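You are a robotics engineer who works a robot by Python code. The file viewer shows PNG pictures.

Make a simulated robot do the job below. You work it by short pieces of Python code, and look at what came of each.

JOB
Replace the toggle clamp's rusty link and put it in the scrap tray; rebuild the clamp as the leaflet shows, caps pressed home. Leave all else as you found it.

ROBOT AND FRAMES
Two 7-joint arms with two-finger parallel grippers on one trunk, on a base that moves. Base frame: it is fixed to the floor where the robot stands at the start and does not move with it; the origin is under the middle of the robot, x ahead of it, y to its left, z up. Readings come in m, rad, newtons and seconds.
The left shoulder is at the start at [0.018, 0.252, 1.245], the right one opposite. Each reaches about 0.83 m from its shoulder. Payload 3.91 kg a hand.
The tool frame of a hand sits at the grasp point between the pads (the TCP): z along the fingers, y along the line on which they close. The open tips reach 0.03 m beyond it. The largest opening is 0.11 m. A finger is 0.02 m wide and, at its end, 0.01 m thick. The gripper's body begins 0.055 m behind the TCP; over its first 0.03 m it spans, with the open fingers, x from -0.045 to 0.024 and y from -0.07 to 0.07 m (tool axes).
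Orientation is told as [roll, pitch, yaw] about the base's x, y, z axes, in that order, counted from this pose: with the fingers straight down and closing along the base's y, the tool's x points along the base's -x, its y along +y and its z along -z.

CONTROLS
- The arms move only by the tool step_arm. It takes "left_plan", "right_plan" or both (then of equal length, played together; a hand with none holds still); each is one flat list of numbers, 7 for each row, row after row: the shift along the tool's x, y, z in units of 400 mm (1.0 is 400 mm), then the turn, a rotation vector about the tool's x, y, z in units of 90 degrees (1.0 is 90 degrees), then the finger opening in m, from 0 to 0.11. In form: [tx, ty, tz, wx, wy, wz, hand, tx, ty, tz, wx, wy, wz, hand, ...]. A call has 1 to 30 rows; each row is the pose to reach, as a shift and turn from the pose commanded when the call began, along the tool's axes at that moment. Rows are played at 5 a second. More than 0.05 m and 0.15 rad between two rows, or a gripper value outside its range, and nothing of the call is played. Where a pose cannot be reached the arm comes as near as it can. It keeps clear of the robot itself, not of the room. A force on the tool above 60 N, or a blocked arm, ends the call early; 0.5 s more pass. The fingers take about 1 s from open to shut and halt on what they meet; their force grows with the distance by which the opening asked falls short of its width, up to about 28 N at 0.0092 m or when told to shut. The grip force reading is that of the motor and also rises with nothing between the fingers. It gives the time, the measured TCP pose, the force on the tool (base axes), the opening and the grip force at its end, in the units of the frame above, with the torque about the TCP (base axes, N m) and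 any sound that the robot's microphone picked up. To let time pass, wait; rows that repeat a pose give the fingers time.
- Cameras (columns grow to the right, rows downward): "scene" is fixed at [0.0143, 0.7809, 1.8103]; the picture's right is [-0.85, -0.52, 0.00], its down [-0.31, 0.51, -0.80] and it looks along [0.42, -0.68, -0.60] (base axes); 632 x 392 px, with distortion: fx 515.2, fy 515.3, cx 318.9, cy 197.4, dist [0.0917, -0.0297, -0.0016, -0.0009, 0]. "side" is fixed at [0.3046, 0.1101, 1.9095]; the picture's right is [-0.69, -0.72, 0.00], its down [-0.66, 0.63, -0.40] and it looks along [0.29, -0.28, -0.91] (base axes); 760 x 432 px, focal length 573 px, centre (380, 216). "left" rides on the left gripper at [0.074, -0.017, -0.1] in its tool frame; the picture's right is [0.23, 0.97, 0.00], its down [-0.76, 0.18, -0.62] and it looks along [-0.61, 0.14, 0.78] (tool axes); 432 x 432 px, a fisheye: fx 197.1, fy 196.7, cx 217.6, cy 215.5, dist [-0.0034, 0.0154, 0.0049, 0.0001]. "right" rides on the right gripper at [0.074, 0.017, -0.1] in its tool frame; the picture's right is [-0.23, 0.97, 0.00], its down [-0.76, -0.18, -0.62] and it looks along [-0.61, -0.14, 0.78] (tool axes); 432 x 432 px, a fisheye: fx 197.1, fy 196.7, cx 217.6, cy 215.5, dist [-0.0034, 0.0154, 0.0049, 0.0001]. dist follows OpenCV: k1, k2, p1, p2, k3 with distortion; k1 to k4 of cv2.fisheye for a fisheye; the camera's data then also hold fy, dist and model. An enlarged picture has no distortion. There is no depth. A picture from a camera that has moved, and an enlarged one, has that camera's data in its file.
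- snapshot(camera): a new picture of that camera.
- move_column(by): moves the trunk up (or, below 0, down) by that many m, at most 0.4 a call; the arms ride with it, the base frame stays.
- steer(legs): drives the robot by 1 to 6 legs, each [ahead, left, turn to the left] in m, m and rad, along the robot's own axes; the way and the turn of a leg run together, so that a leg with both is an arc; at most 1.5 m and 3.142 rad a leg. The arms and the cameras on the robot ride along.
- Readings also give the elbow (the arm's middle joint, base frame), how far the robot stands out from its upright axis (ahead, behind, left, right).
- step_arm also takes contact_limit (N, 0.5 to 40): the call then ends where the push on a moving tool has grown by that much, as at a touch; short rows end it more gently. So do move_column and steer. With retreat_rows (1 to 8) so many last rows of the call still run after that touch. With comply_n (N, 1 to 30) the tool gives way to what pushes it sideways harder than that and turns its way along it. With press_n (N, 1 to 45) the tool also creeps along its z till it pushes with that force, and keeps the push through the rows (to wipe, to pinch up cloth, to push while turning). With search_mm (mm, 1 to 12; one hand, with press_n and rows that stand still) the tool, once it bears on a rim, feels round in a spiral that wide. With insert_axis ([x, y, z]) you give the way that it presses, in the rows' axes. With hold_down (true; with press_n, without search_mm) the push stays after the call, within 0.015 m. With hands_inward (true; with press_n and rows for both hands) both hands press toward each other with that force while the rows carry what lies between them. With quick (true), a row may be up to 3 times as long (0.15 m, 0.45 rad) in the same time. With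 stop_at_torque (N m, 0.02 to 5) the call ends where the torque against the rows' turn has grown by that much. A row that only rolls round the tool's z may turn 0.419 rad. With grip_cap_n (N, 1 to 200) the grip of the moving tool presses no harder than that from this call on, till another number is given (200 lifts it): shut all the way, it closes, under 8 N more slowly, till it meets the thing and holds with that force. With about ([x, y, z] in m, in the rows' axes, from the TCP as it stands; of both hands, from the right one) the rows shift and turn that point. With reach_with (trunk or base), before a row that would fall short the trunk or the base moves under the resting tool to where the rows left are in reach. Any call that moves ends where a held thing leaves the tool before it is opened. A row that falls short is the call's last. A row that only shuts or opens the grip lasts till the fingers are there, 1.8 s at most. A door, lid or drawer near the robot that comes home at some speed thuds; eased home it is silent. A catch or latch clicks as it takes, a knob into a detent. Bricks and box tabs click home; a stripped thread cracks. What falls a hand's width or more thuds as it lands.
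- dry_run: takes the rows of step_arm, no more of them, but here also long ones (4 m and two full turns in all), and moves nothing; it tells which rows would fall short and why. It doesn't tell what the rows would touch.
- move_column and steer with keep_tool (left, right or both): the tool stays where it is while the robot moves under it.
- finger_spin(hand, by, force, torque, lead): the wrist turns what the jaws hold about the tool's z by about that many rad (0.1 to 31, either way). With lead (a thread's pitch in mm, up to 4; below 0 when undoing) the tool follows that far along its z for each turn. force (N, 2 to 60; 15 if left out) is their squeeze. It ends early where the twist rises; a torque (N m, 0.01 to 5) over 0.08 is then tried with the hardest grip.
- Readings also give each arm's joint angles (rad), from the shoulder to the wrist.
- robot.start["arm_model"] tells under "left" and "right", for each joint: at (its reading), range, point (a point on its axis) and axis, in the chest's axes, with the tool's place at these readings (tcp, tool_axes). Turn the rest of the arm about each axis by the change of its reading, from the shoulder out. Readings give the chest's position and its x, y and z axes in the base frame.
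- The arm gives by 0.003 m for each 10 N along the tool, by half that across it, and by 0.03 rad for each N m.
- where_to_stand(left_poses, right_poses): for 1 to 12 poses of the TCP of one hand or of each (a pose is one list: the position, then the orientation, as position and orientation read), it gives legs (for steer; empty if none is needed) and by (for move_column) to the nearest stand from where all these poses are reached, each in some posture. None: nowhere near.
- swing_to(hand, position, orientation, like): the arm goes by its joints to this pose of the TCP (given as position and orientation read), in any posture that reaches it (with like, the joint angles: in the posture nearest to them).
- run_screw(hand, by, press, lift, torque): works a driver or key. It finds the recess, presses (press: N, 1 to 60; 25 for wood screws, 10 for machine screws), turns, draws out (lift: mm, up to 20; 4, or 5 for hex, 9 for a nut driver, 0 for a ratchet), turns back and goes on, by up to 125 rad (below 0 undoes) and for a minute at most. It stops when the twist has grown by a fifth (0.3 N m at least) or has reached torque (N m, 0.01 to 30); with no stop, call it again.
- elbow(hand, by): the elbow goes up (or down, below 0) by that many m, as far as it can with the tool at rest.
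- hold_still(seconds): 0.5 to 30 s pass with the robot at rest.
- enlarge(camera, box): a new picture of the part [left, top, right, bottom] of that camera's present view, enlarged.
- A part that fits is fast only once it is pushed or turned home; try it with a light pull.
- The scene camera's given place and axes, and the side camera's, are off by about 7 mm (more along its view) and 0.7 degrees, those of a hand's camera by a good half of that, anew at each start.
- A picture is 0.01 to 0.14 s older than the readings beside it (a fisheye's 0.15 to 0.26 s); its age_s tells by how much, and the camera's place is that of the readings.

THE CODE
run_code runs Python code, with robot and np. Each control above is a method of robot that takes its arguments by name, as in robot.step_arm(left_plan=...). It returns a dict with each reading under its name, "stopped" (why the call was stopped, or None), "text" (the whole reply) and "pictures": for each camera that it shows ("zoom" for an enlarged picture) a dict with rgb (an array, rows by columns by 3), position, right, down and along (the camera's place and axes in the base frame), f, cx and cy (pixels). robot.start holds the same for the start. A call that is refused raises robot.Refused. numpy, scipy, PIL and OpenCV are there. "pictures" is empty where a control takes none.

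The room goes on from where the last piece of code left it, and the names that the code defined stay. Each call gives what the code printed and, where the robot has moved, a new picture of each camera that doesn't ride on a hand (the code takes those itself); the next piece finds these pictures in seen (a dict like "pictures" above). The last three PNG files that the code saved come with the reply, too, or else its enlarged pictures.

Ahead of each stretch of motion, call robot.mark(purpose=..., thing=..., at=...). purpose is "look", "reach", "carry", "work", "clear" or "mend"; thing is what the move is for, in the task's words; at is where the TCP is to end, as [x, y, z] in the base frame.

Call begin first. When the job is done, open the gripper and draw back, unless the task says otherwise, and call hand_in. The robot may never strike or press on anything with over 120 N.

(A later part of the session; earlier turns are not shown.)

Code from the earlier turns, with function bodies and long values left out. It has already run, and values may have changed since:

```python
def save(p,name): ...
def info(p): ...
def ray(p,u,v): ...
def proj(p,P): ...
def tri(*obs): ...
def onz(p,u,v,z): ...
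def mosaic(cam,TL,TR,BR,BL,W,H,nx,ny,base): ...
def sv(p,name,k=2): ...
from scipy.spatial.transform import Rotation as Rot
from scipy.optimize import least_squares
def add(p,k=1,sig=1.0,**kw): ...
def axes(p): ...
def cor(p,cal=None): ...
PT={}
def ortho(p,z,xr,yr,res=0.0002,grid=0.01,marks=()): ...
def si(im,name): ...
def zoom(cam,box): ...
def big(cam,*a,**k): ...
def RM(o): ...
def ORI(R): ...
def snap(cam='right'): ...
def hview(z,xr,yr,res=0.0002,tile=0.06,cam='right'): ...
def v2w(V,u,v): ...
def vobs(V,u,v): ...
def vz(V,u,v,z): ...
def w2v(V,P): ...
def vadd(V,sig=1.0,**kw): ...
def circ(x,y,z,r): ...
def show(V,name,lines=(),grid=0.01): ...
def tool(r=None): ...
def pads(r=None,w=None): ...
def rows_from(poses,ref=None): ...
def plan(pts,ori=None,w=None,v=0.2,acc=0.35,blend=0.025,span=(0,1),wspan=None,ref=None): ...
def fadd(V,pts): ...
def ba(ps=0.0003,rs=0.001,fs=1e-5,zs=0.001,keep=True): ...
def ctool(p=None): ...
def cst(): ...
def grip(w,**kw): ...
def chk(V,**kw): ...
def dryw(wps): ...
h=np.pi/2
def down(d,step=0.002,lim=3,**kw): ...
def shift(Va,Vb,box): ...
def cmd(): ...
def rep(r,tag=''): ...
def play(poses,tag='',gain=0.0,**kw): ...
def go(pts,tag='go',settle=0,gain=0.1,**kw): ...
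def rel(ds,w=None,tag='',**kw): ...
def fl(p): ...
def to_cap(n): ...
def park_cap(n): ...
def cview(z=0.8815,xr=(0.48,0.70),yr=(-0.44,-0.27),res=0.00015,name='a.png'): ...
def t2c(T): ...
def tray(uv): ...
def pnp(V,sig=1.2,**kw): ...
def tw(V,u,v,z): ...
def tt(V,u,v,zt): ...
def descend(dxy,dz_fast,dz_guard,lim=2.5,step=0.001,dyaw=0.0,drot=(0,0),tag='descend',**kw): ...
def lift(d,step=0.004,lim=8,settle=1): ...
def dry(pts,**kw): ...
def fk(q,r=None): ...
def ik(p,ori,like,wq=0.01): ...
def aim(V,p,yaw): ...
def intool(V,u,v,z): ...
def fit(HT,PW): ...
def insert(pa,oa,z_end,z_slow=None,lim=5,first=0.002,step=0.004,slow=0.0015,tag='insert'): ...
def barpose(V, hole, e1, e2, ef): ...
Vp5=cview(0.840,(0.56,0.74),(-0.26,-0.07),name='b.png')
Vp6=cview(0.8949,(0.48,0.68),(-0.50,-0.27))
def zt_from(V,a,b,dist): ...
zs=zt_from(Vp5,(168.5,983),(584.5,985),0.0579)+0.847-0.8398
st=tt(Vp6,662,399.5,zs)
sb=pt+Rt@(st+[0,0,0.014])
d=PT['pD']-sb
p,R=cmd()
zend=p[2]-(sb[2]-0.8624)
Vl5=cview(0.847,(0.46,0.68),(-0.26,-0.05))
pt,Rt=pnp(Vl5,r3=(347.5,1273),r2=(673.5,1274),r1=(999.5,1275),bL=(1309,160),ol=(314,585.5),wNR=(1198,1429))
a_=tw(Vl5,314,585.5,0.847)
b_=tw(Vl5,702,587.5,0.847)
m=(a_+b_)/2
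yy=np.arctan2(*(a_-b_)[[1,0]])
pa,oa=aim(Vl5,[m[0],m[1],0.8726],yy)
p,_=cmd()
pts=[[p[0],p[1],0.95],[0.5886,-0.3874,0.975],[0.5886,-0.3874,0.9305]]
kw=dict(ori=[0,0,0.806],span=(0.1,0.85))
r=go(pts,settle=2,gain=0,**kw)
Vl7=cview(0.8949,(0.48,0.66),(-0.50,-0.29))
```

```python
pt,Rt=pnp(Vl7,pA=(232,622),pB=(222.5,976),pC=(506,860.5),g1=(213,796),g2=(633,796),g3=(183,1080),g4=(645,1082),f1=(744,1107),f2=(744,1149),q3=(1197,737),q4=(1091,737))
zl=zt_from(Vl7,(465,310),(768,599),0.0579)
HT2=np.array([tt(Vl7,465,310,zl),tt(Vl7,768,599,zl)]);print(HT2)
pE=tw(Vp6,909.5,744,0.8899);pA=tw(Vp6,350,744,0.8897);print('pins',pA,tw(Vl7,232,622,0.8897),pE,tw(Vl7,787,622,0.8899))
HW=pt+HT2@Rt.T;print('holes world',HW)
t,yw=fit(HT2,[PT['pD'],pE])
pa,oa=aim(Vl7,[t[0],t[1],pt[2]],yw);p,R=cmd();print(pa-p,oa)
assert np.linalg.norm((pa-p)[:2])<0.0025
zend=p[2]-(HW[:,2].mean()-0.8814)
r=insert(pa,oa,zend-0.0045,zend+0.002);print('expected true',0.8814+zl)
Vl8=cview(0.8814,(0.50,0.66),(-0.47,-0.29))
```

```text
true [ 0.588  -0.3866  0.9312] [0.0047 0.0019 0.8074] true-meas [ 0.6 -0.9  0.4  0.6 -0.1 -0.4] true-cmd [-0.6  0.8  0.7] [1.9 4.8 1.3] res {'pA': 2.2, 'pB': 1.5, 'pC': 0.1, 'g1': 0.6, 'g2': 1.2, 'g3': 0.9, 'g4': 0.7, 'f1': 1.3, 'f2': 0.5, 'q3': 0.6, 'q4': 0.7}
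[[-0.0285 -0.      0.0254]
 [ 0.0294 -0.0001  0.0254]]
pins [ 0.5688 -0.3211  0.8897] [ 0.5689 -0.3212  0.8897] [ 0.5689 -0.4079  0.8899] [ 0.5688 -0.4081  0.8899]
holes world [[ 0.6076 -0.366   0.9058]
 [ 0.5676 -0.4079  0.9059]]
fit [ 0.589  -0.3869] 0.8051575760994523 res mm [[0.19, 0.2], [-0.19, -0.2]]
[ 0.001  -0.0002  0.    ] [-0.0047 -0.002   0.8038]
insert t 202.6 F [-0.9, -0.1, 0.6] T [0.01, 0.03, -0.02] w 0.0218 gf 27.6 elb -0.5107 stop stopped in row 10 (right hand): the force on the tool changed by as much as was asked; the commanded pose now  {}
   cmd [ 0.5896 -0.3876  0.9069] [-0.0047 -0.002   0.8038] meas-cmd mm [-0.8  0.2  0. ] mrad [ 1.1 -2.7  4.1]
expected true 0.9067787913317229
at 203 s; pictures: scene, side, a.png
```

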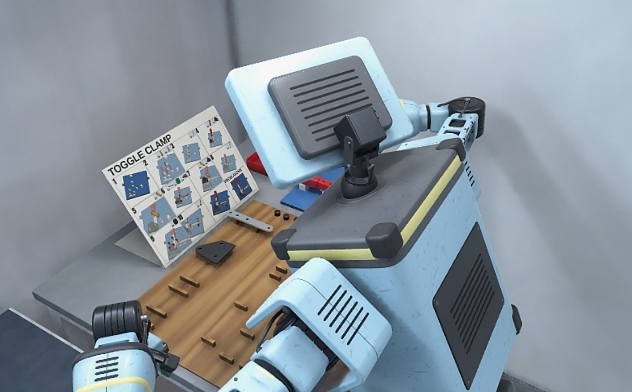

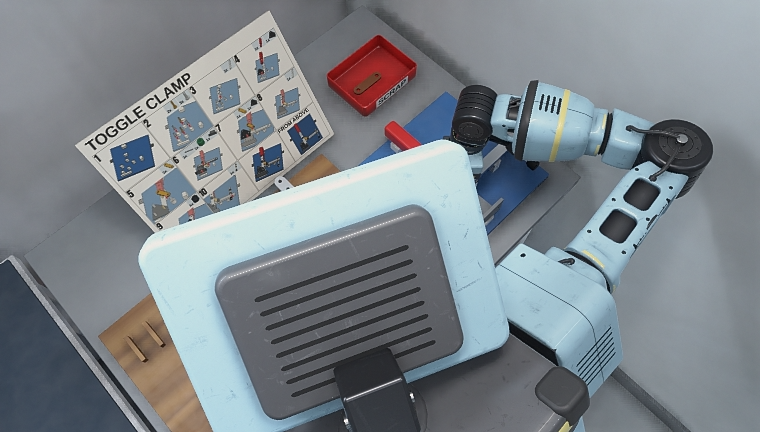

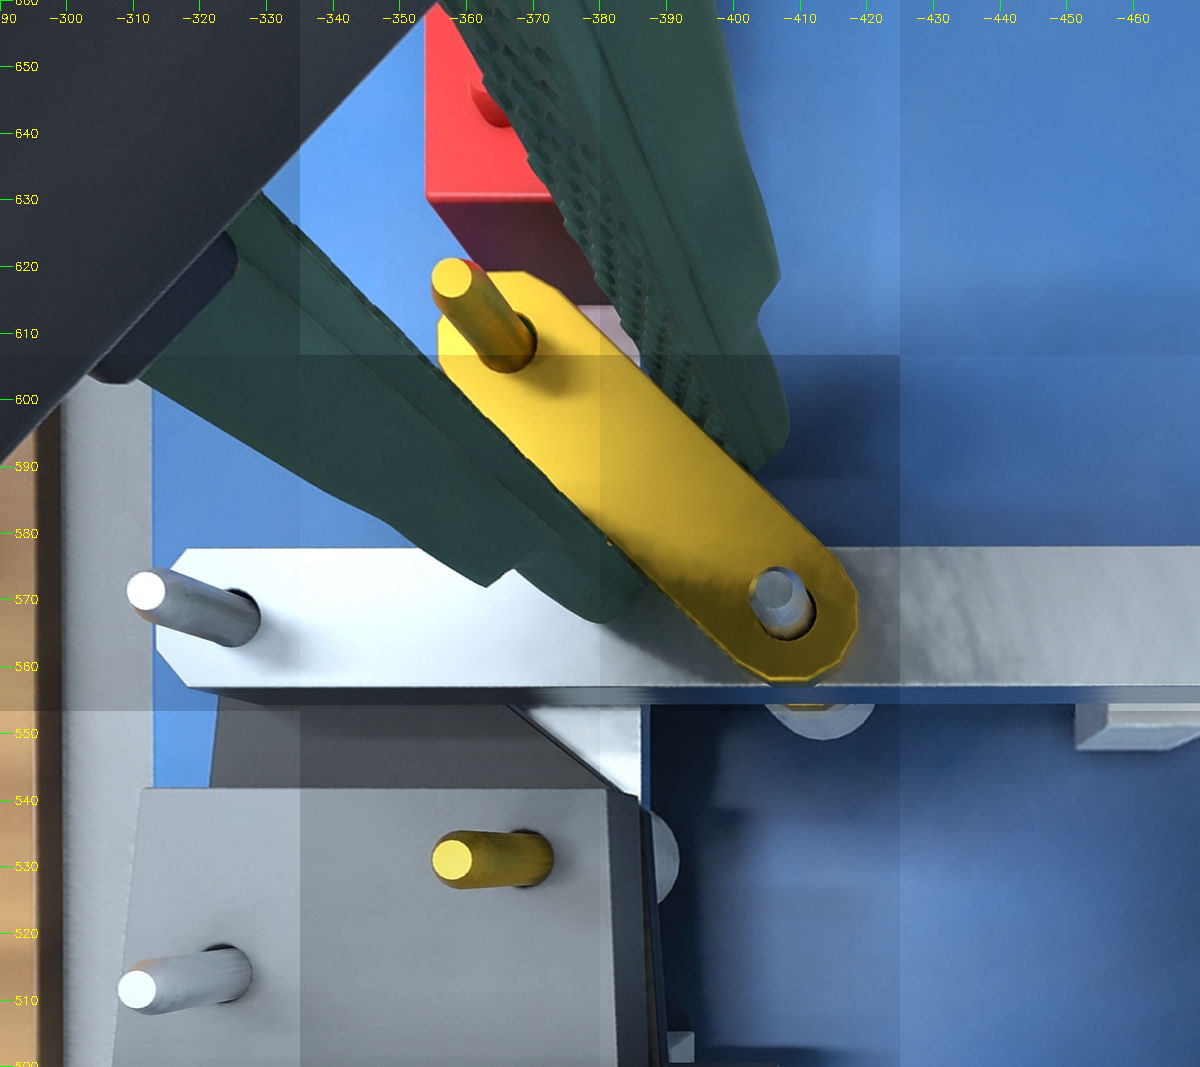

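```python
p,_=cmd()
robot.mark(purpose='clear',thing='upper link',at=fl([p[0],p[1],0.95]))
grip(0.034)
robot.mark(purpose='reach',thing='upper side plate',at=[0.7915,0.0228,0.872])
pts=[[p[0],p[1],0.97],[0.7915,0.0228,0.93],[0.7915,0.0228,0.885]]
kw=dict(ori=[0,0,-0.008],w=0.09,span=(0.08,0.88),blend=0.03)
assert dry(pts,**kw)
r=go(pts,settle=2,**kw);assert r['stopped'] is None
Vk4=cview(0.847,(0.70,0.86),(-0.07,0.11))
```

```text
grip t 203.2 F [-0.5, -0.3, 0.8] T [0.0, 0.0, -0.01] w 0.0336 gf 0.0 elb -0.5107 stop  {'right_mean force': [0.21, -0.18, 0.39]}
   cmd [ 0.5896 -0.3876  0.9069] [-0.0047 -0.002   0.8038] meas-cmd mm [-0.8 -0.   0.1] mrad [ 1.1 -2.5  3.9]
20 every row is in reach
go t 207.7 F [0.1, 0.3, 0.2] T [0.0, -0.01, 0.0] w 0.0895 gf 0.1 elb -0.2285 stop  {'right_mean force': [-0.34, 0.11, 0.31]}
   cmd [0.7915 0.0228 0.885 ] [ 0.     0.    -0.008] meas-cmd mm [ 0.2 -0.3  1.3] mrad [-0.7 -0.2  0.9]
at 208 s; pictures: scene, side, a.png
```

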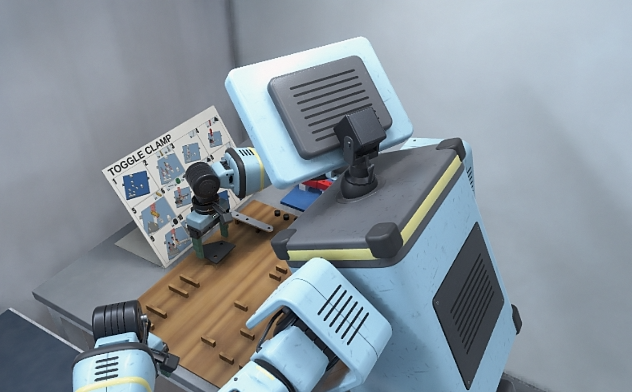

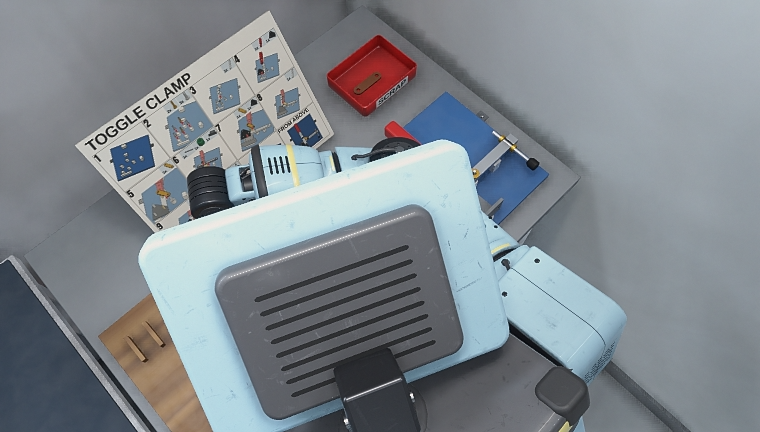

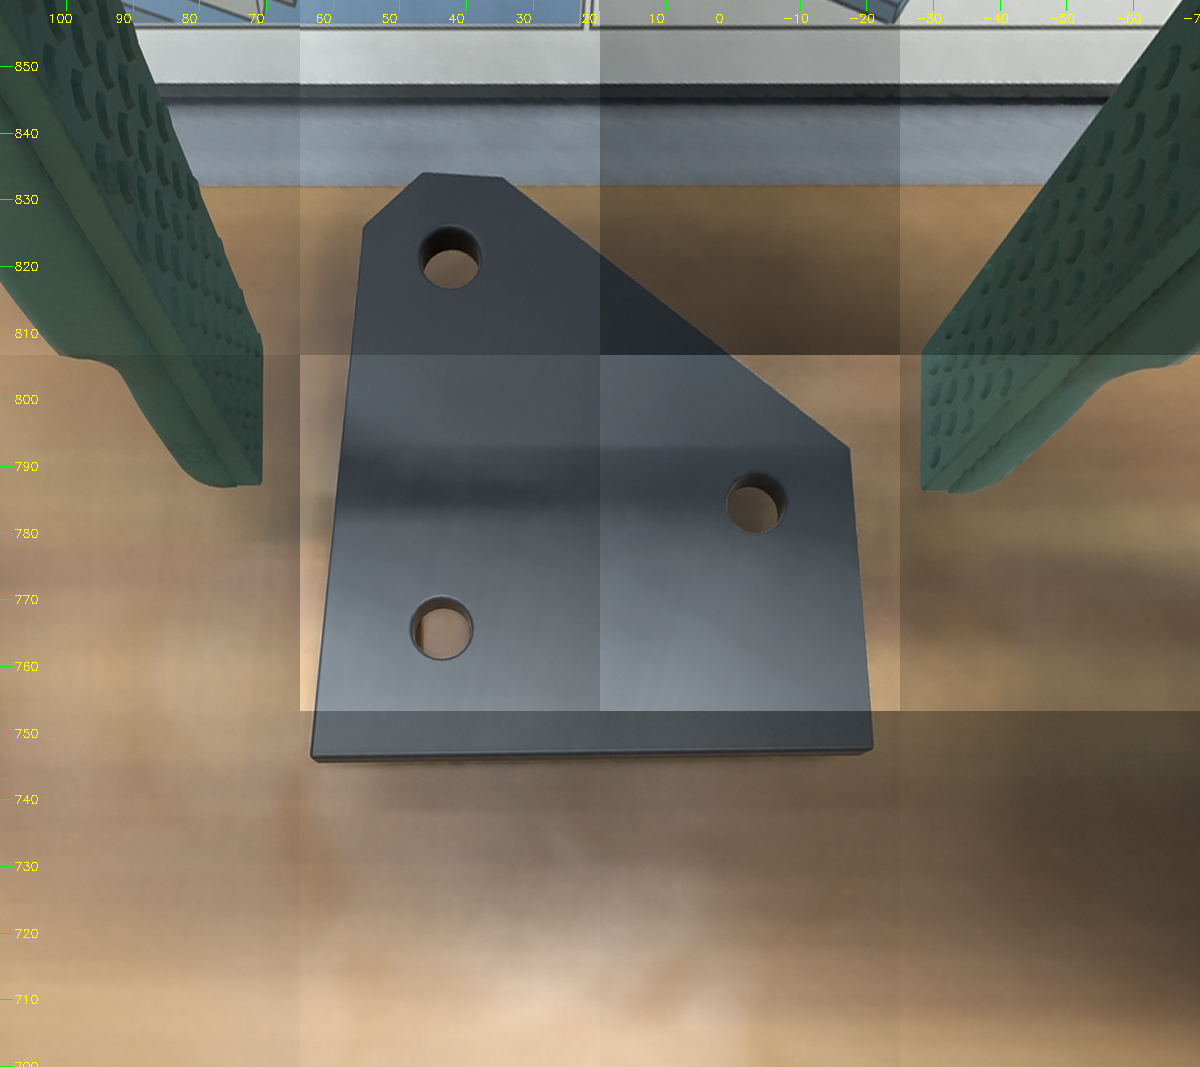

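```python
def objpose(V,p0,yaw0,tilt=0.003,**kw):
    """tool pose in the frame where the part sits assembled"""
    P=np.array([PT[n] for n in kw]);uv=np.array([vobs(V,*a) for a in kw.values()])
    def f(x):
        R=Rot.from_rotvec([x[3],x[4],0]).as_matrix()@RM([0,0,x[5]])
        return np.r_[((t2c((P-x[:3])@R)-uv)/1.3).ravel(),x[3:5]/tilt]
    s=least_squares(f,np.r_[p0,0,0,yaw0],x_scale=0.001);print('obj',s.x,'res',np.linalg.norm(s.fun[:-2].reshape(-1,2),axis=1).round(1))
    return s.x[:3],Rot.from_rotvec([s.x[3],s.x[4],0]).as_matrix()@RM([0,0,s.x[5]])
po,Ro=objpose(Vk4,[0.54,-0.343,0.92],0,k0=(311,755),k1=(363,227),k2=(423,172),k3=(503,178),k4=(850,448),k5=(874,747))
for n,a in dict(kA=(450,257),kB=(441.5,627.5),kC=(757,502)).items():
    o_,d_=tray(vobs(Vk4,*a));o_=po+Ro@o_;d_=Ro@d_;PT[n]=o_+d_*(0.8811-o_[2])/d_[2];print(n,PT[n])
p,R=cmd();pc=Vk4['cmd'][0]
dyaw=-0.019-ORI(Ro)[2];Rz=Rot.from_rotvec([0,0,ORI(R)[2]-ORI(Ro)[2]]).as_matrix()
pa=pc+Rz@(np.array([0.5397,-0.3428,0.9058])-po);print(pa,dyaw)
go([pa],ori=[0,0,ORI(R)[2]+dyaw],acc=0.2,gain=0)
r=grip(0.06);assert 0.074<r['right_width']<0.079
Vk5=cview(0.847,(0.70,0.86),(-0.07,0.11),name='b.png')
robot.mark(purpose='carry',thing='upper side plate',at=[0.5397,-0.3428,0.906])
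p,_=cmd()
pts=[[p[0],p[1],0.935],[0.5397,-0.3428,0.975],[0.5397,-0.3428,0.931]]
kw=dict(ori=[0,0,-0.019],span=(0.1,0.85))
assert dry(pts,**kw)
r=go(pts,settle=2,gain=0,**kw)
Vk6=cview(0.905,(0.46,0.64),(-0.48,-0.26))
```

```text
obj [ 0.5397 -0.3414  0.9197 -0.     -0.0004 -0.0188] res [0.3 0.5 0.3 0.3 1.2 0.8]
kA [ 0.5686 -0.3216  0.8811]
kB [ 0.5136 -0.3197  0.8811]
kC [ 0.5317 -0.3667  0.8811]
[0.7915 0.0214 0.8712] -0.00015097840665634354
go t 208.7 F [-0.2, 1.0, -0.6] T [0.01, -0.02, 0.01] w 0.0895 gf 0.0 elb -0.2263 stop  {}
   cmd [0.7915 0.0214 0.8712] [ 0.      0.     -0.0081] meas-cmd mm [-0.5  0.4  0.4] mrad [-0.4  0.7  0.7]
grip t 209.2 F [-0.1, 0.6, 0.4] T [-0.03, -0.02, -0.01] w 0.0771 gf 28.0 elb -0.2263 stop  {'right_mean force': [-0.07, 0.31, 0.16]}
   cmd [0.7915 0.0214 0.8712] [ 0.      0.     -0.0081] meas-cmd mm [-0.6  0.7  0.4] mrad [-1.   0.7  1. ]
19 every row is in reach
go t 213.5 F [0.8, -0.2, -2.3] T [0.01, -0.02, -0.01] w 0.077 gf 27.9 elb -0.5099 stop  {'right_mean force': [0.39, 0.1, -1.93]}
   cmd [ 0.5397 -0.3428  0.931 ] [ 0.     0.    -0.019] meas-cmd mm [-0.4  0.1 -1.2] mrad [-4.   2.5  2.2]
at 214 s; pictures: scene, side, b.png, a.png
```

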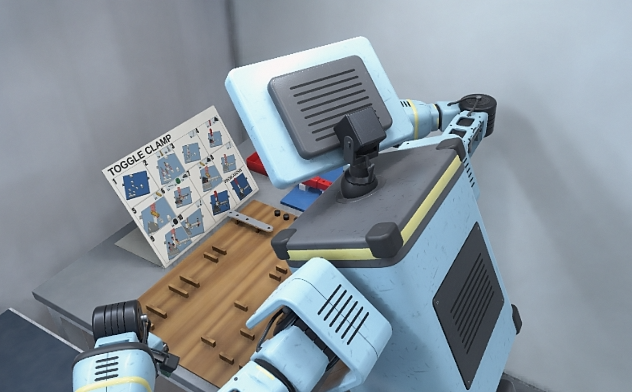

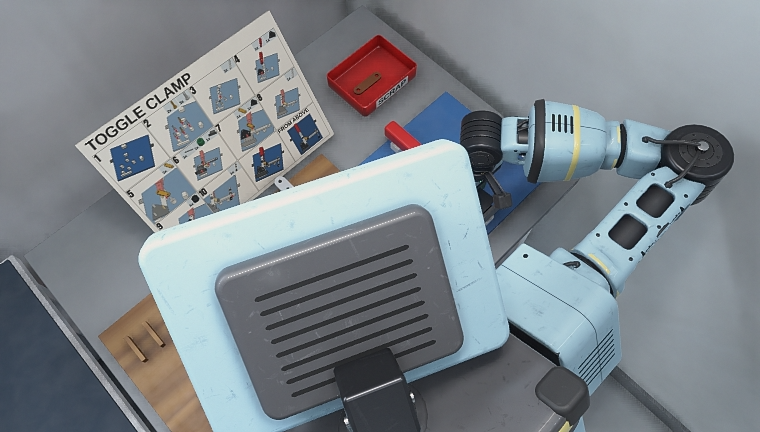

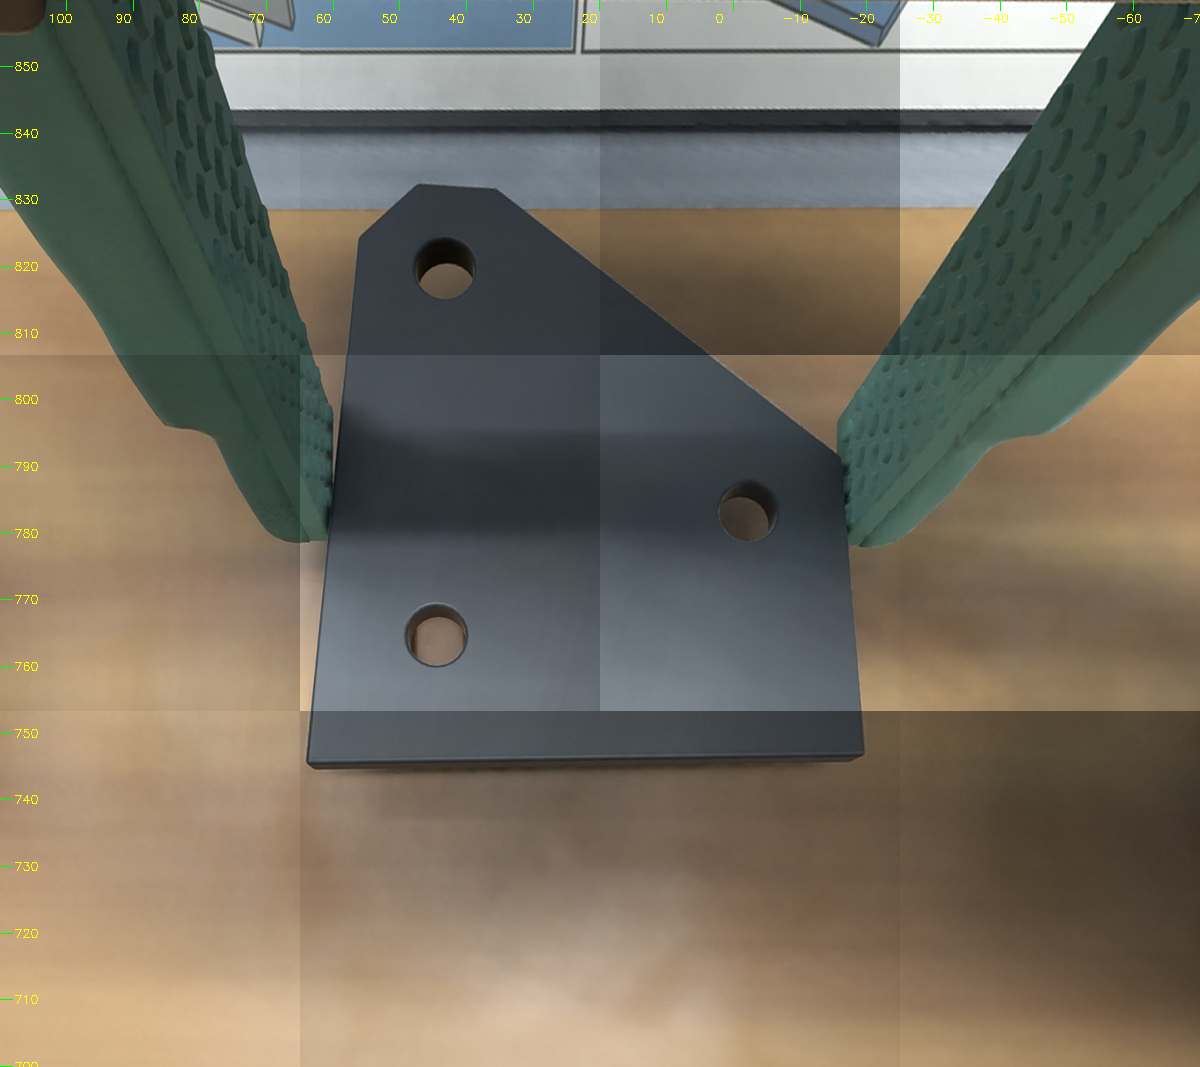

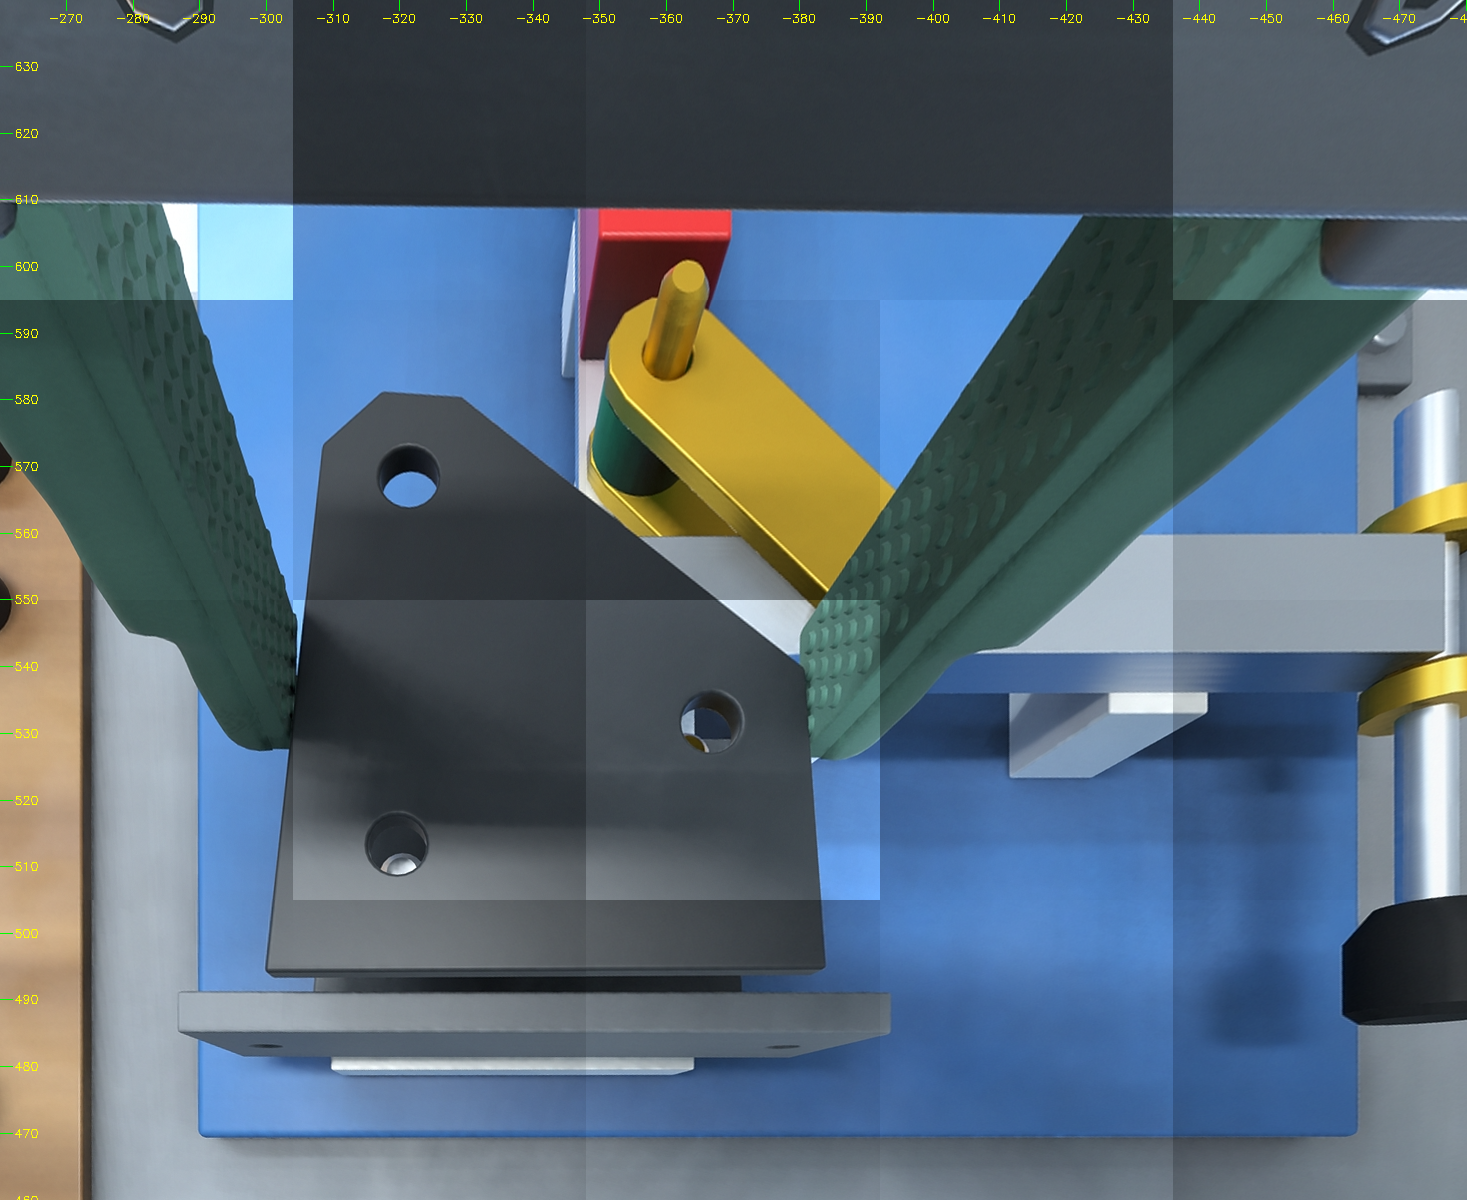

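```python
pt,Rt=pnp(Vk6,pNL=(198,1134),pNR=(1358,1133),q4=(1109,713),q3=(1207,713),pD=(688,276),f1=(891,993),f2=(891,1034),f3=(178,992),f4=(178,1031),fh1=(783,1047),fh2=(265,1046))
po,Ro=objpose(Vk6,[0.54,-0.343,0.906],0,tilt=0.02,k0=(267,970),k1=(323,445),k2=(383,392),k3=(462,398),k4=(804,670),k5=(826,967),kA=(408.5,475),kB=(397,843.5),kC=(712.5,721))
HTk=np.array([Ro.T@(PT[n]-po) for n in('kA','kB','kC')]);HW=pt+HTk@Rt.T
PW=np.array([[0.5688,-0.3212],tw(Vl7,222.5,976,0.89)[:2],tw(Vl7,506,860.5,0.8949)[:2]]);print(HW,PW)
t,yw=fit(HTk,PW)
pa,oa=aim(Vk6,[t[0],t[1],pt[2]],yw);p,R=cmd();print(pa-p,oa)
assert np.linalg.norm((pa-p)[:2])<0.0025 and np.ptp(HW[:,2])<0.0015
zend=p[2]-(HW[:,2].mean()-0.8811)
r=insert(pa,oa,zend-0.005,zend+0.002,lim=6,step=0.0035);print('expected true',po[2])
Vk7=cview(0.8811,(0.47,0.64),(-0.44,-0.26))
```

```text
true [ 0.5388 -0.3426  0.9294] [-0.007   0.0023 -0.0173] true-meas [-0.3 -0.  -0.6 -3.  -0.2 -0.5] true-cmd [-0.9  0.2 -1.6] [-7.   2.4  1.7] res {'pNL': 1.7, 'pNR': 0.7, 'q4': 0.9, 'q3': 0.8, 'pD': 1.7, 'f1': 0.5, 'f2': 2.3, 'f3': 0.5, 'f4': 0.8, 'fh1': 1.2, 'fh2': 0.7}
obj [ 0.5395 -0.3426  0.9054 -0.0066  0.0008 -0.0205] res [0.5 0.3 0.1 0.3 1.4 0.5 0.6 0.6 0.9]
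[[ 0.5678 -0.3215  0.905 ]
 [ 0.5128 -0.3198  0.9051]
 [ 0.531  -0.3667  0.9051]] [[ 0.5688 -0.3212]
 [ 0.5136 -0.32  ]
 [ 0.5316 -0.3665]]
fit [ 0.5395 -0.3427] -0.016410051136923405 res mm [[-0.28, -0.19], [0.02, 0.27], [0.26, -0.08]]
[ 0.0007 -0.0001  0.    ] [ 0.007  -0.0023 -0.0181]
insert t 216.4 F [-0.8, -1.2, -0.1] T [-0.06, -0.01, 0.02] w 0.077 gf 28.0 elb -0.5083 stop stopped in row 12 (right hand): the force on the tool changed by as much as was asked; the commanded pose now  {}
   cmd [ 0.5404 -0.3429  0.9064] [ 0.007  -0.0023 -0.0181] meas-cmd mm [-1.3  0.   0. ] mrad [-2.   4.3  1.9]
expected true 0.9054359087743075
at 216 s; pictures: scene, side, a.png
```

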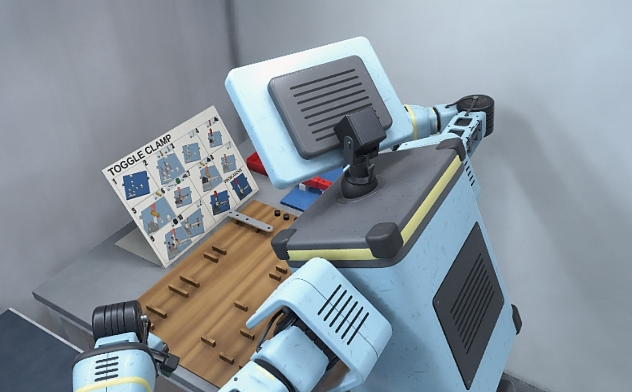

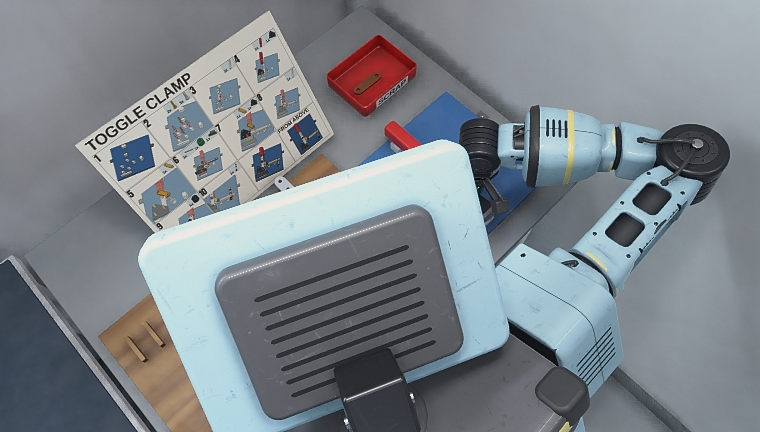

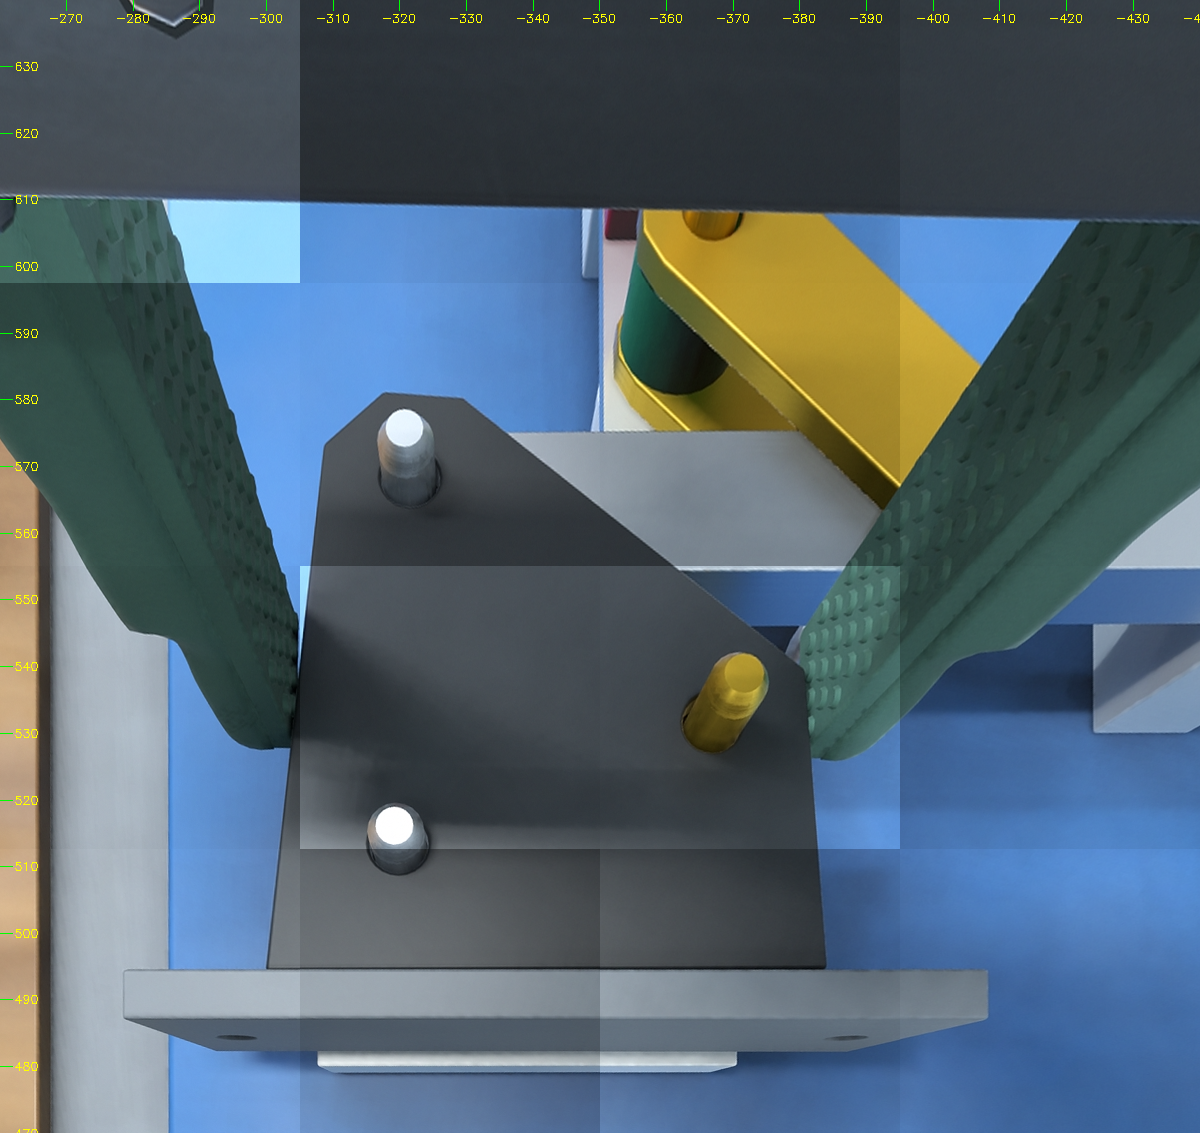

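```python
p,_=cmd()
robot.mark(purpose='clear',thing='upper side plate',at=fl([p[0],p[1],0.95]))
grip(0.088)
Vk8=cview(0.8811,(0.47,0.64),(-0.44,-0.26),name='b.png')
robot.mark(purpose='reach',thing='upper handle strap',at=[0.776,-0.1224,0.8762])
pts=[[p[0],p[1],0.97],[0.776,-0.1224,0.94],[0.776,-0.1224,0.889]]
kw=dict(ori=[0,0,-0.003],w=0.036,span=(0.12,0.8),blend=0.03)
assert dry(pts,**kw)
r=go(pts,settle=2,**kw);assert r['stopped'] is None
Vs5=cview(0.8503,(0.66,0.87),(-0.24,-0.06))
```

```text
grip t 216.9 F [0.3, -0.4, 0.2] T [0.03, -0.01, -0.01] w 0.0879 gf 0.1 elb -0.5119 stop  {'right_mean force': [-0.37, 0.35, 0.24]}
   cmd [ 0.5404 -0.3429  0.9064] [ 0.007  -0.0023 -0.0181] meas-cmd mm [-1.3  0.1 -0. ] mrad [-2.3  4.3  2.1]
15 every row is in reach
go t 220.4 F [0.2, 0.4, -1.2] T [0.01, -0.02, -0.02] w 0.0361 gf 0.0 elb -0.3462 stop  {'right_mean force': [0.14, -0.13, 0.13]}
   cmd [ 0.776  -0.1224  0.889 ] [ 0.     0.    -0.003] meas-cmd mm [-0.7  1.1 -0.1] mrad [ 1.3 -0.2  0.3]
at 220 s; pictures: scene, side, b.png, a.png
```

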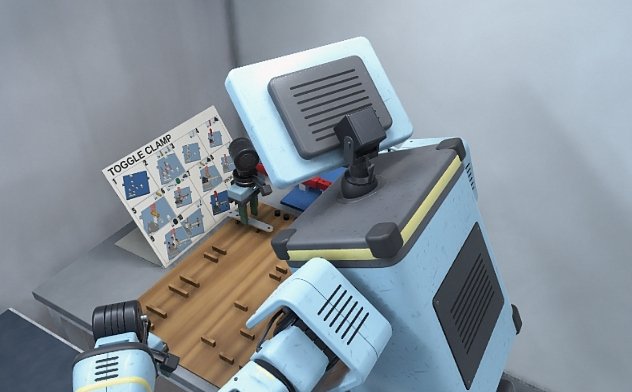

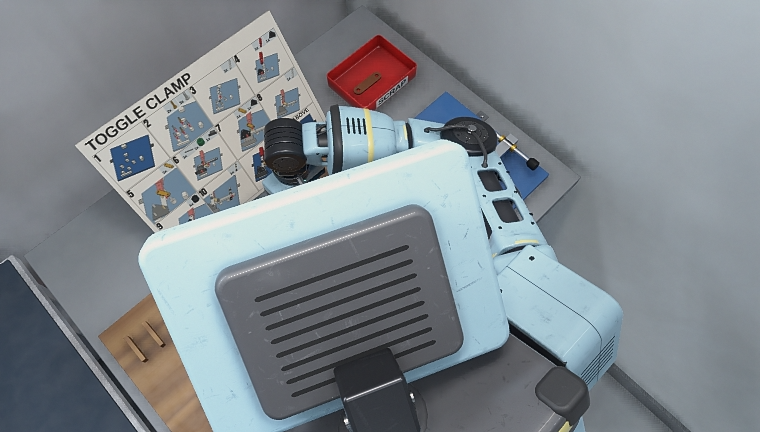

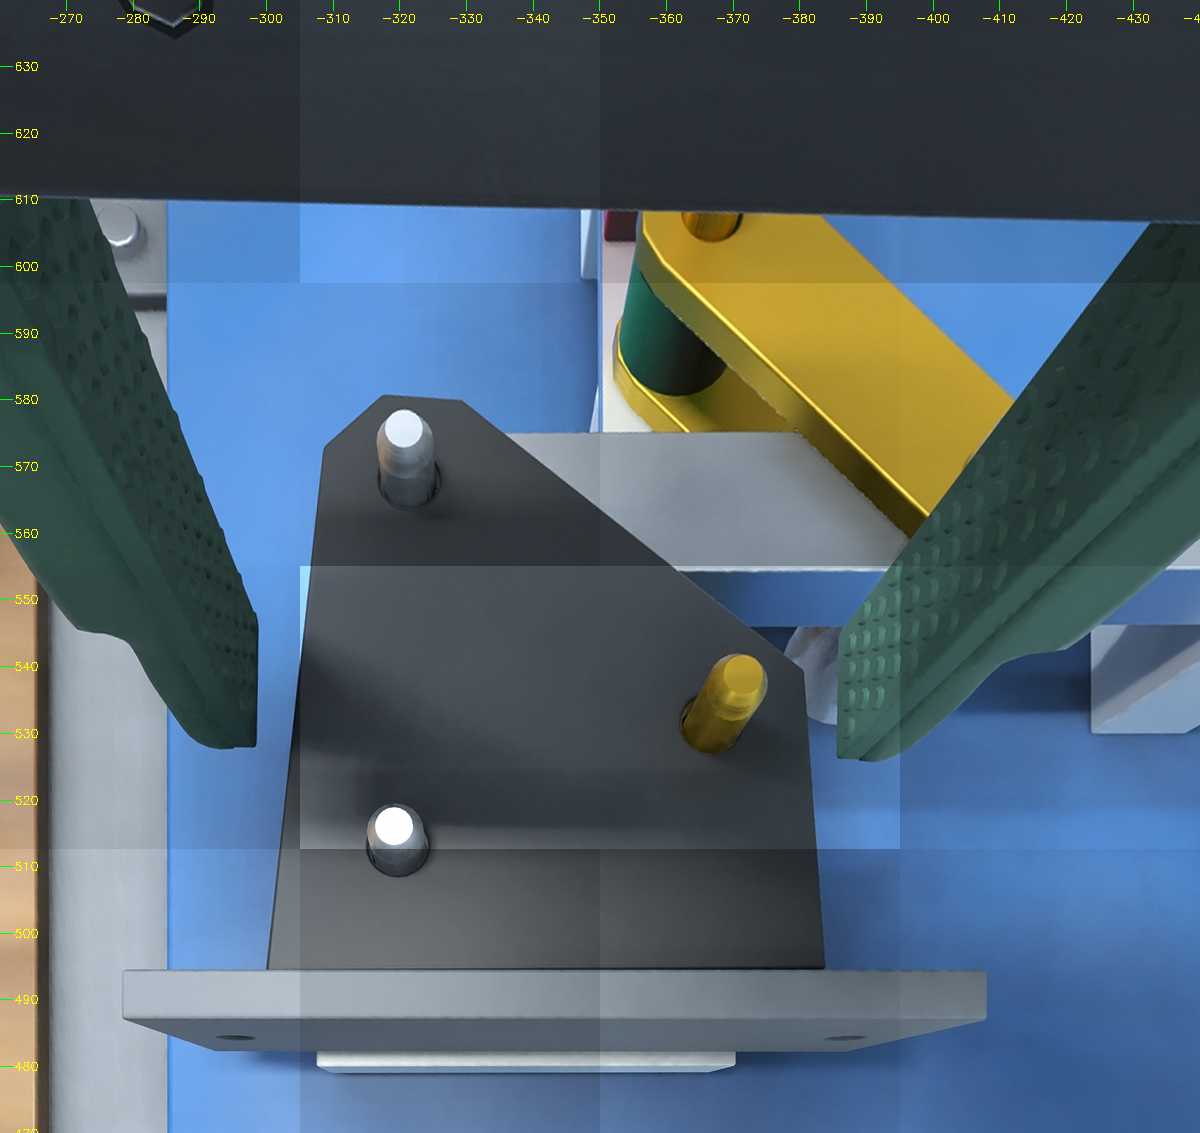

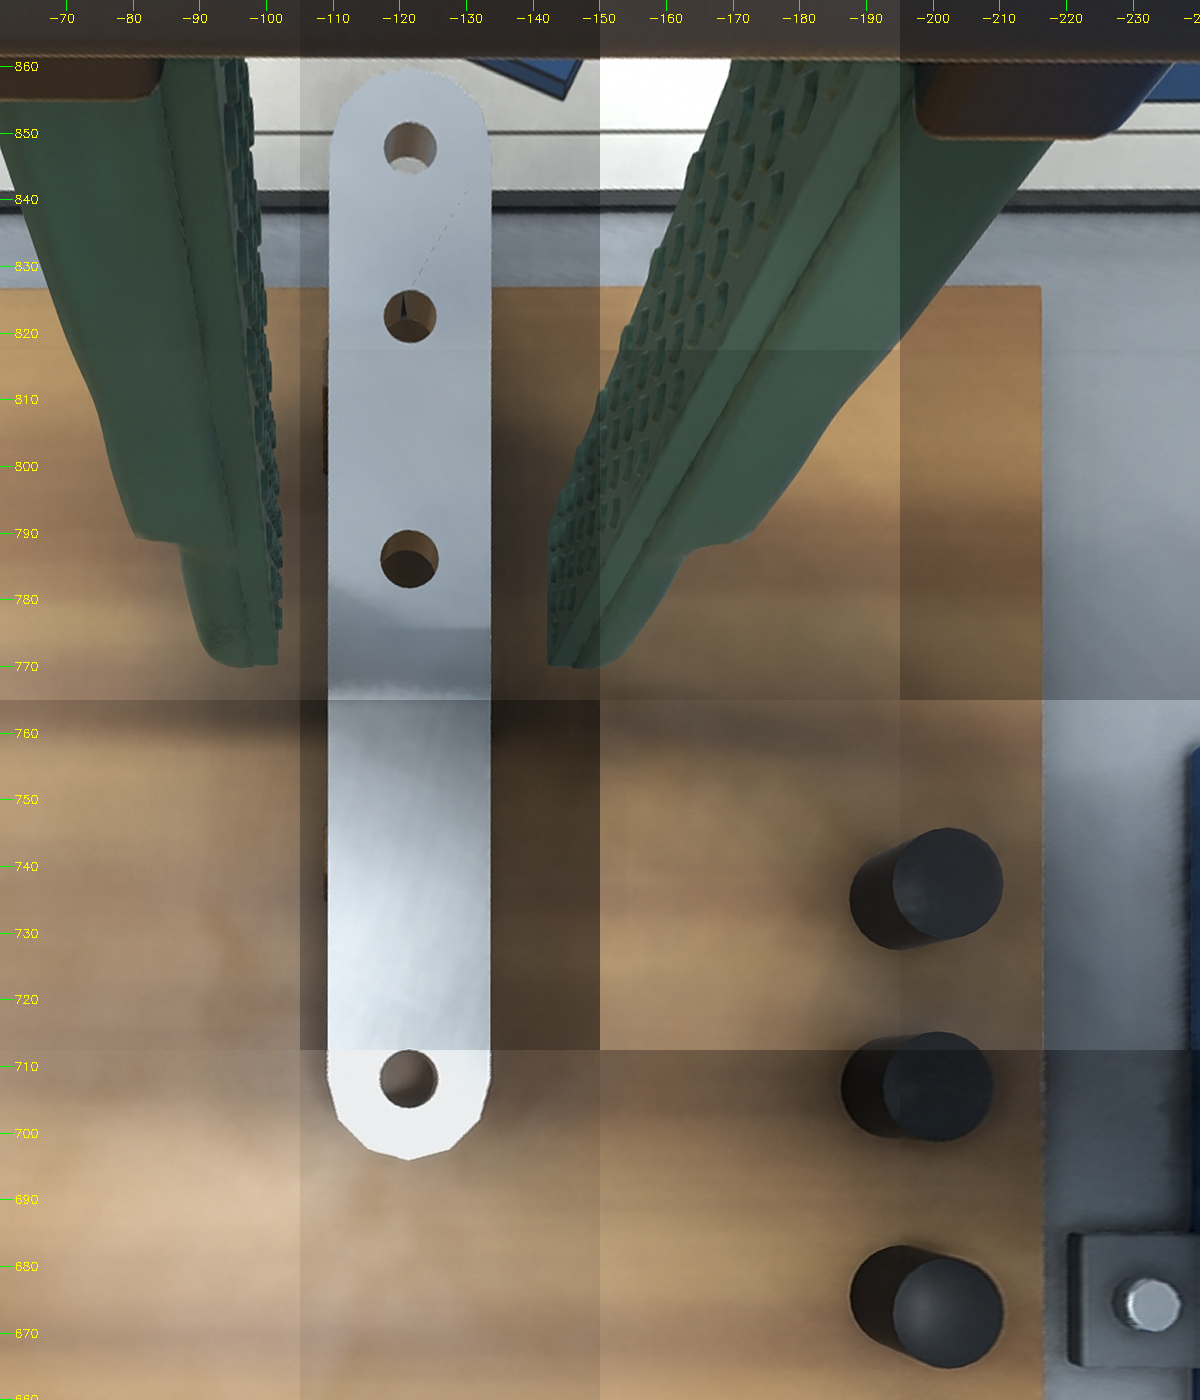

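```python
for n,x in dict(tC=0.5315,tD=0.6086,t2=0.6447,t1=0.6697).items(): PT[n]=np.array([x,-0.3666,0.8864])
po,Ro=objpose(Vs5,[0.60,-0.3666,0.92],0,tC=(409,1078.5),tD=(409.5,558.5),t2=(410,316),t1=(410.5,148))
pnp(Vs5,bL=(1154,1305),sC=(948.5,1313),wFR=(1041,286))
for n,a in dict(E=(938,1086),D=(948,883)).items(): PT['s'+n]=tw(Vs5,*a,0.8378);print(n,PT['s'+n])
p,R=cmd();pc=Vs5['cmd'][0]
pa=pc+(np.array([0.6003,-0.3666,0.9121])-po);dyaw=-ORI(Ro)[2];print(pa,dyaw)
go([pa],ori=[0,0,ORI(R)[2]+dyaw],acc=0.2,gain=0)
r=grip(0.0);assert 0.022<r['right_width']<0.025
Vs6=cview(0.8503,(0.66,0.87),(-0.24,-0.06),name='b.png')
robot.mark(purpose='carry',thing='upper handle strap',at=[0.6003,-0.3666,0.912])
p,_=cmd()
pts=[[p[0],p[1],0.95],[0.6005,-0.3666,0.972],[0.6005,-0.3666,0.9305]]
kw=dict(ori=[0,0,0],span=(0.1,0.85))
assert dry(pts,**kw)
r=go(pts,settle=2,gain=0,**kw)
Vs7=cview(0.9045,(0.48,0.70),(-0.50,-0.27))
```

```text
obj [ 0.5991 -0.3664  0.9235  0.     -0.0004 -0.0012] res [0.1 0.4 0.1 0.3]
true [ 0.776  -0.1222  0.8875] [ 0.0009 -0.0001 -0.0051] true-meas [ 0.2 -1.1 -1.3 -0.4  0.2 -2.4] true-cmd [ 0.   0.1 -1.5] [ 0.8 -0.  -2.1] res {'bL': 1.7, 'sC': 1.5, 'wFR': 0.4}
E [ 0.7072 -0.2093  0.8378]
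D [ 0.7402 -0.211   0.8378]
[ 0.7772 -0.1225  0.8776] 0.0012264494426777774
go t 221.5 F [-0.2, 0.1, -0.7] T [-0.01, -0.02, -0.02] w 0.0361 gf 0.1 elb -0.3466 stop  {}
   cmd [ 0.7772 -0.1225  0.8776] [ 0.      0.     -0.0017] meas-cmd mm [-1.9  0.2 -0.8] mrad [ 1.8 -2.3 -1.3]
grip t 222.0 F [0.1, 0.3, 0.5] T [0.0, -0.03, 0.03] w 0.0235 gf 27.6 elb -0.3466 stop  {'right_mean force': [-0.28, 0.35, -0.3]}
   cmd [ 0.7772 -0.1225  0.8776] [ 0.      0.     -0.0017] meas-cmd mm [-1.3 -0.6 -0.9] mrad [ 1.7 -0.8 -2.5]
14 every row is in reach
go t 225.3 F [0.1, -0.9, -0.3] T [-0.03, -0.01, -0.01] w 0.0235 gf 28.5 elb -0.5124 stop  {'right_mean force': [0.21, 0.34, -1.15]}
   cmd [ 0.6005 -0.3666  0.9305] [-0.  0. -0.] meas-cmd mm [-0.2 -0.4 -1.3] mrad [ 2.4 -0.2 -3.7]
at 225 s; pictures: scene, side, b.png, a.png
```

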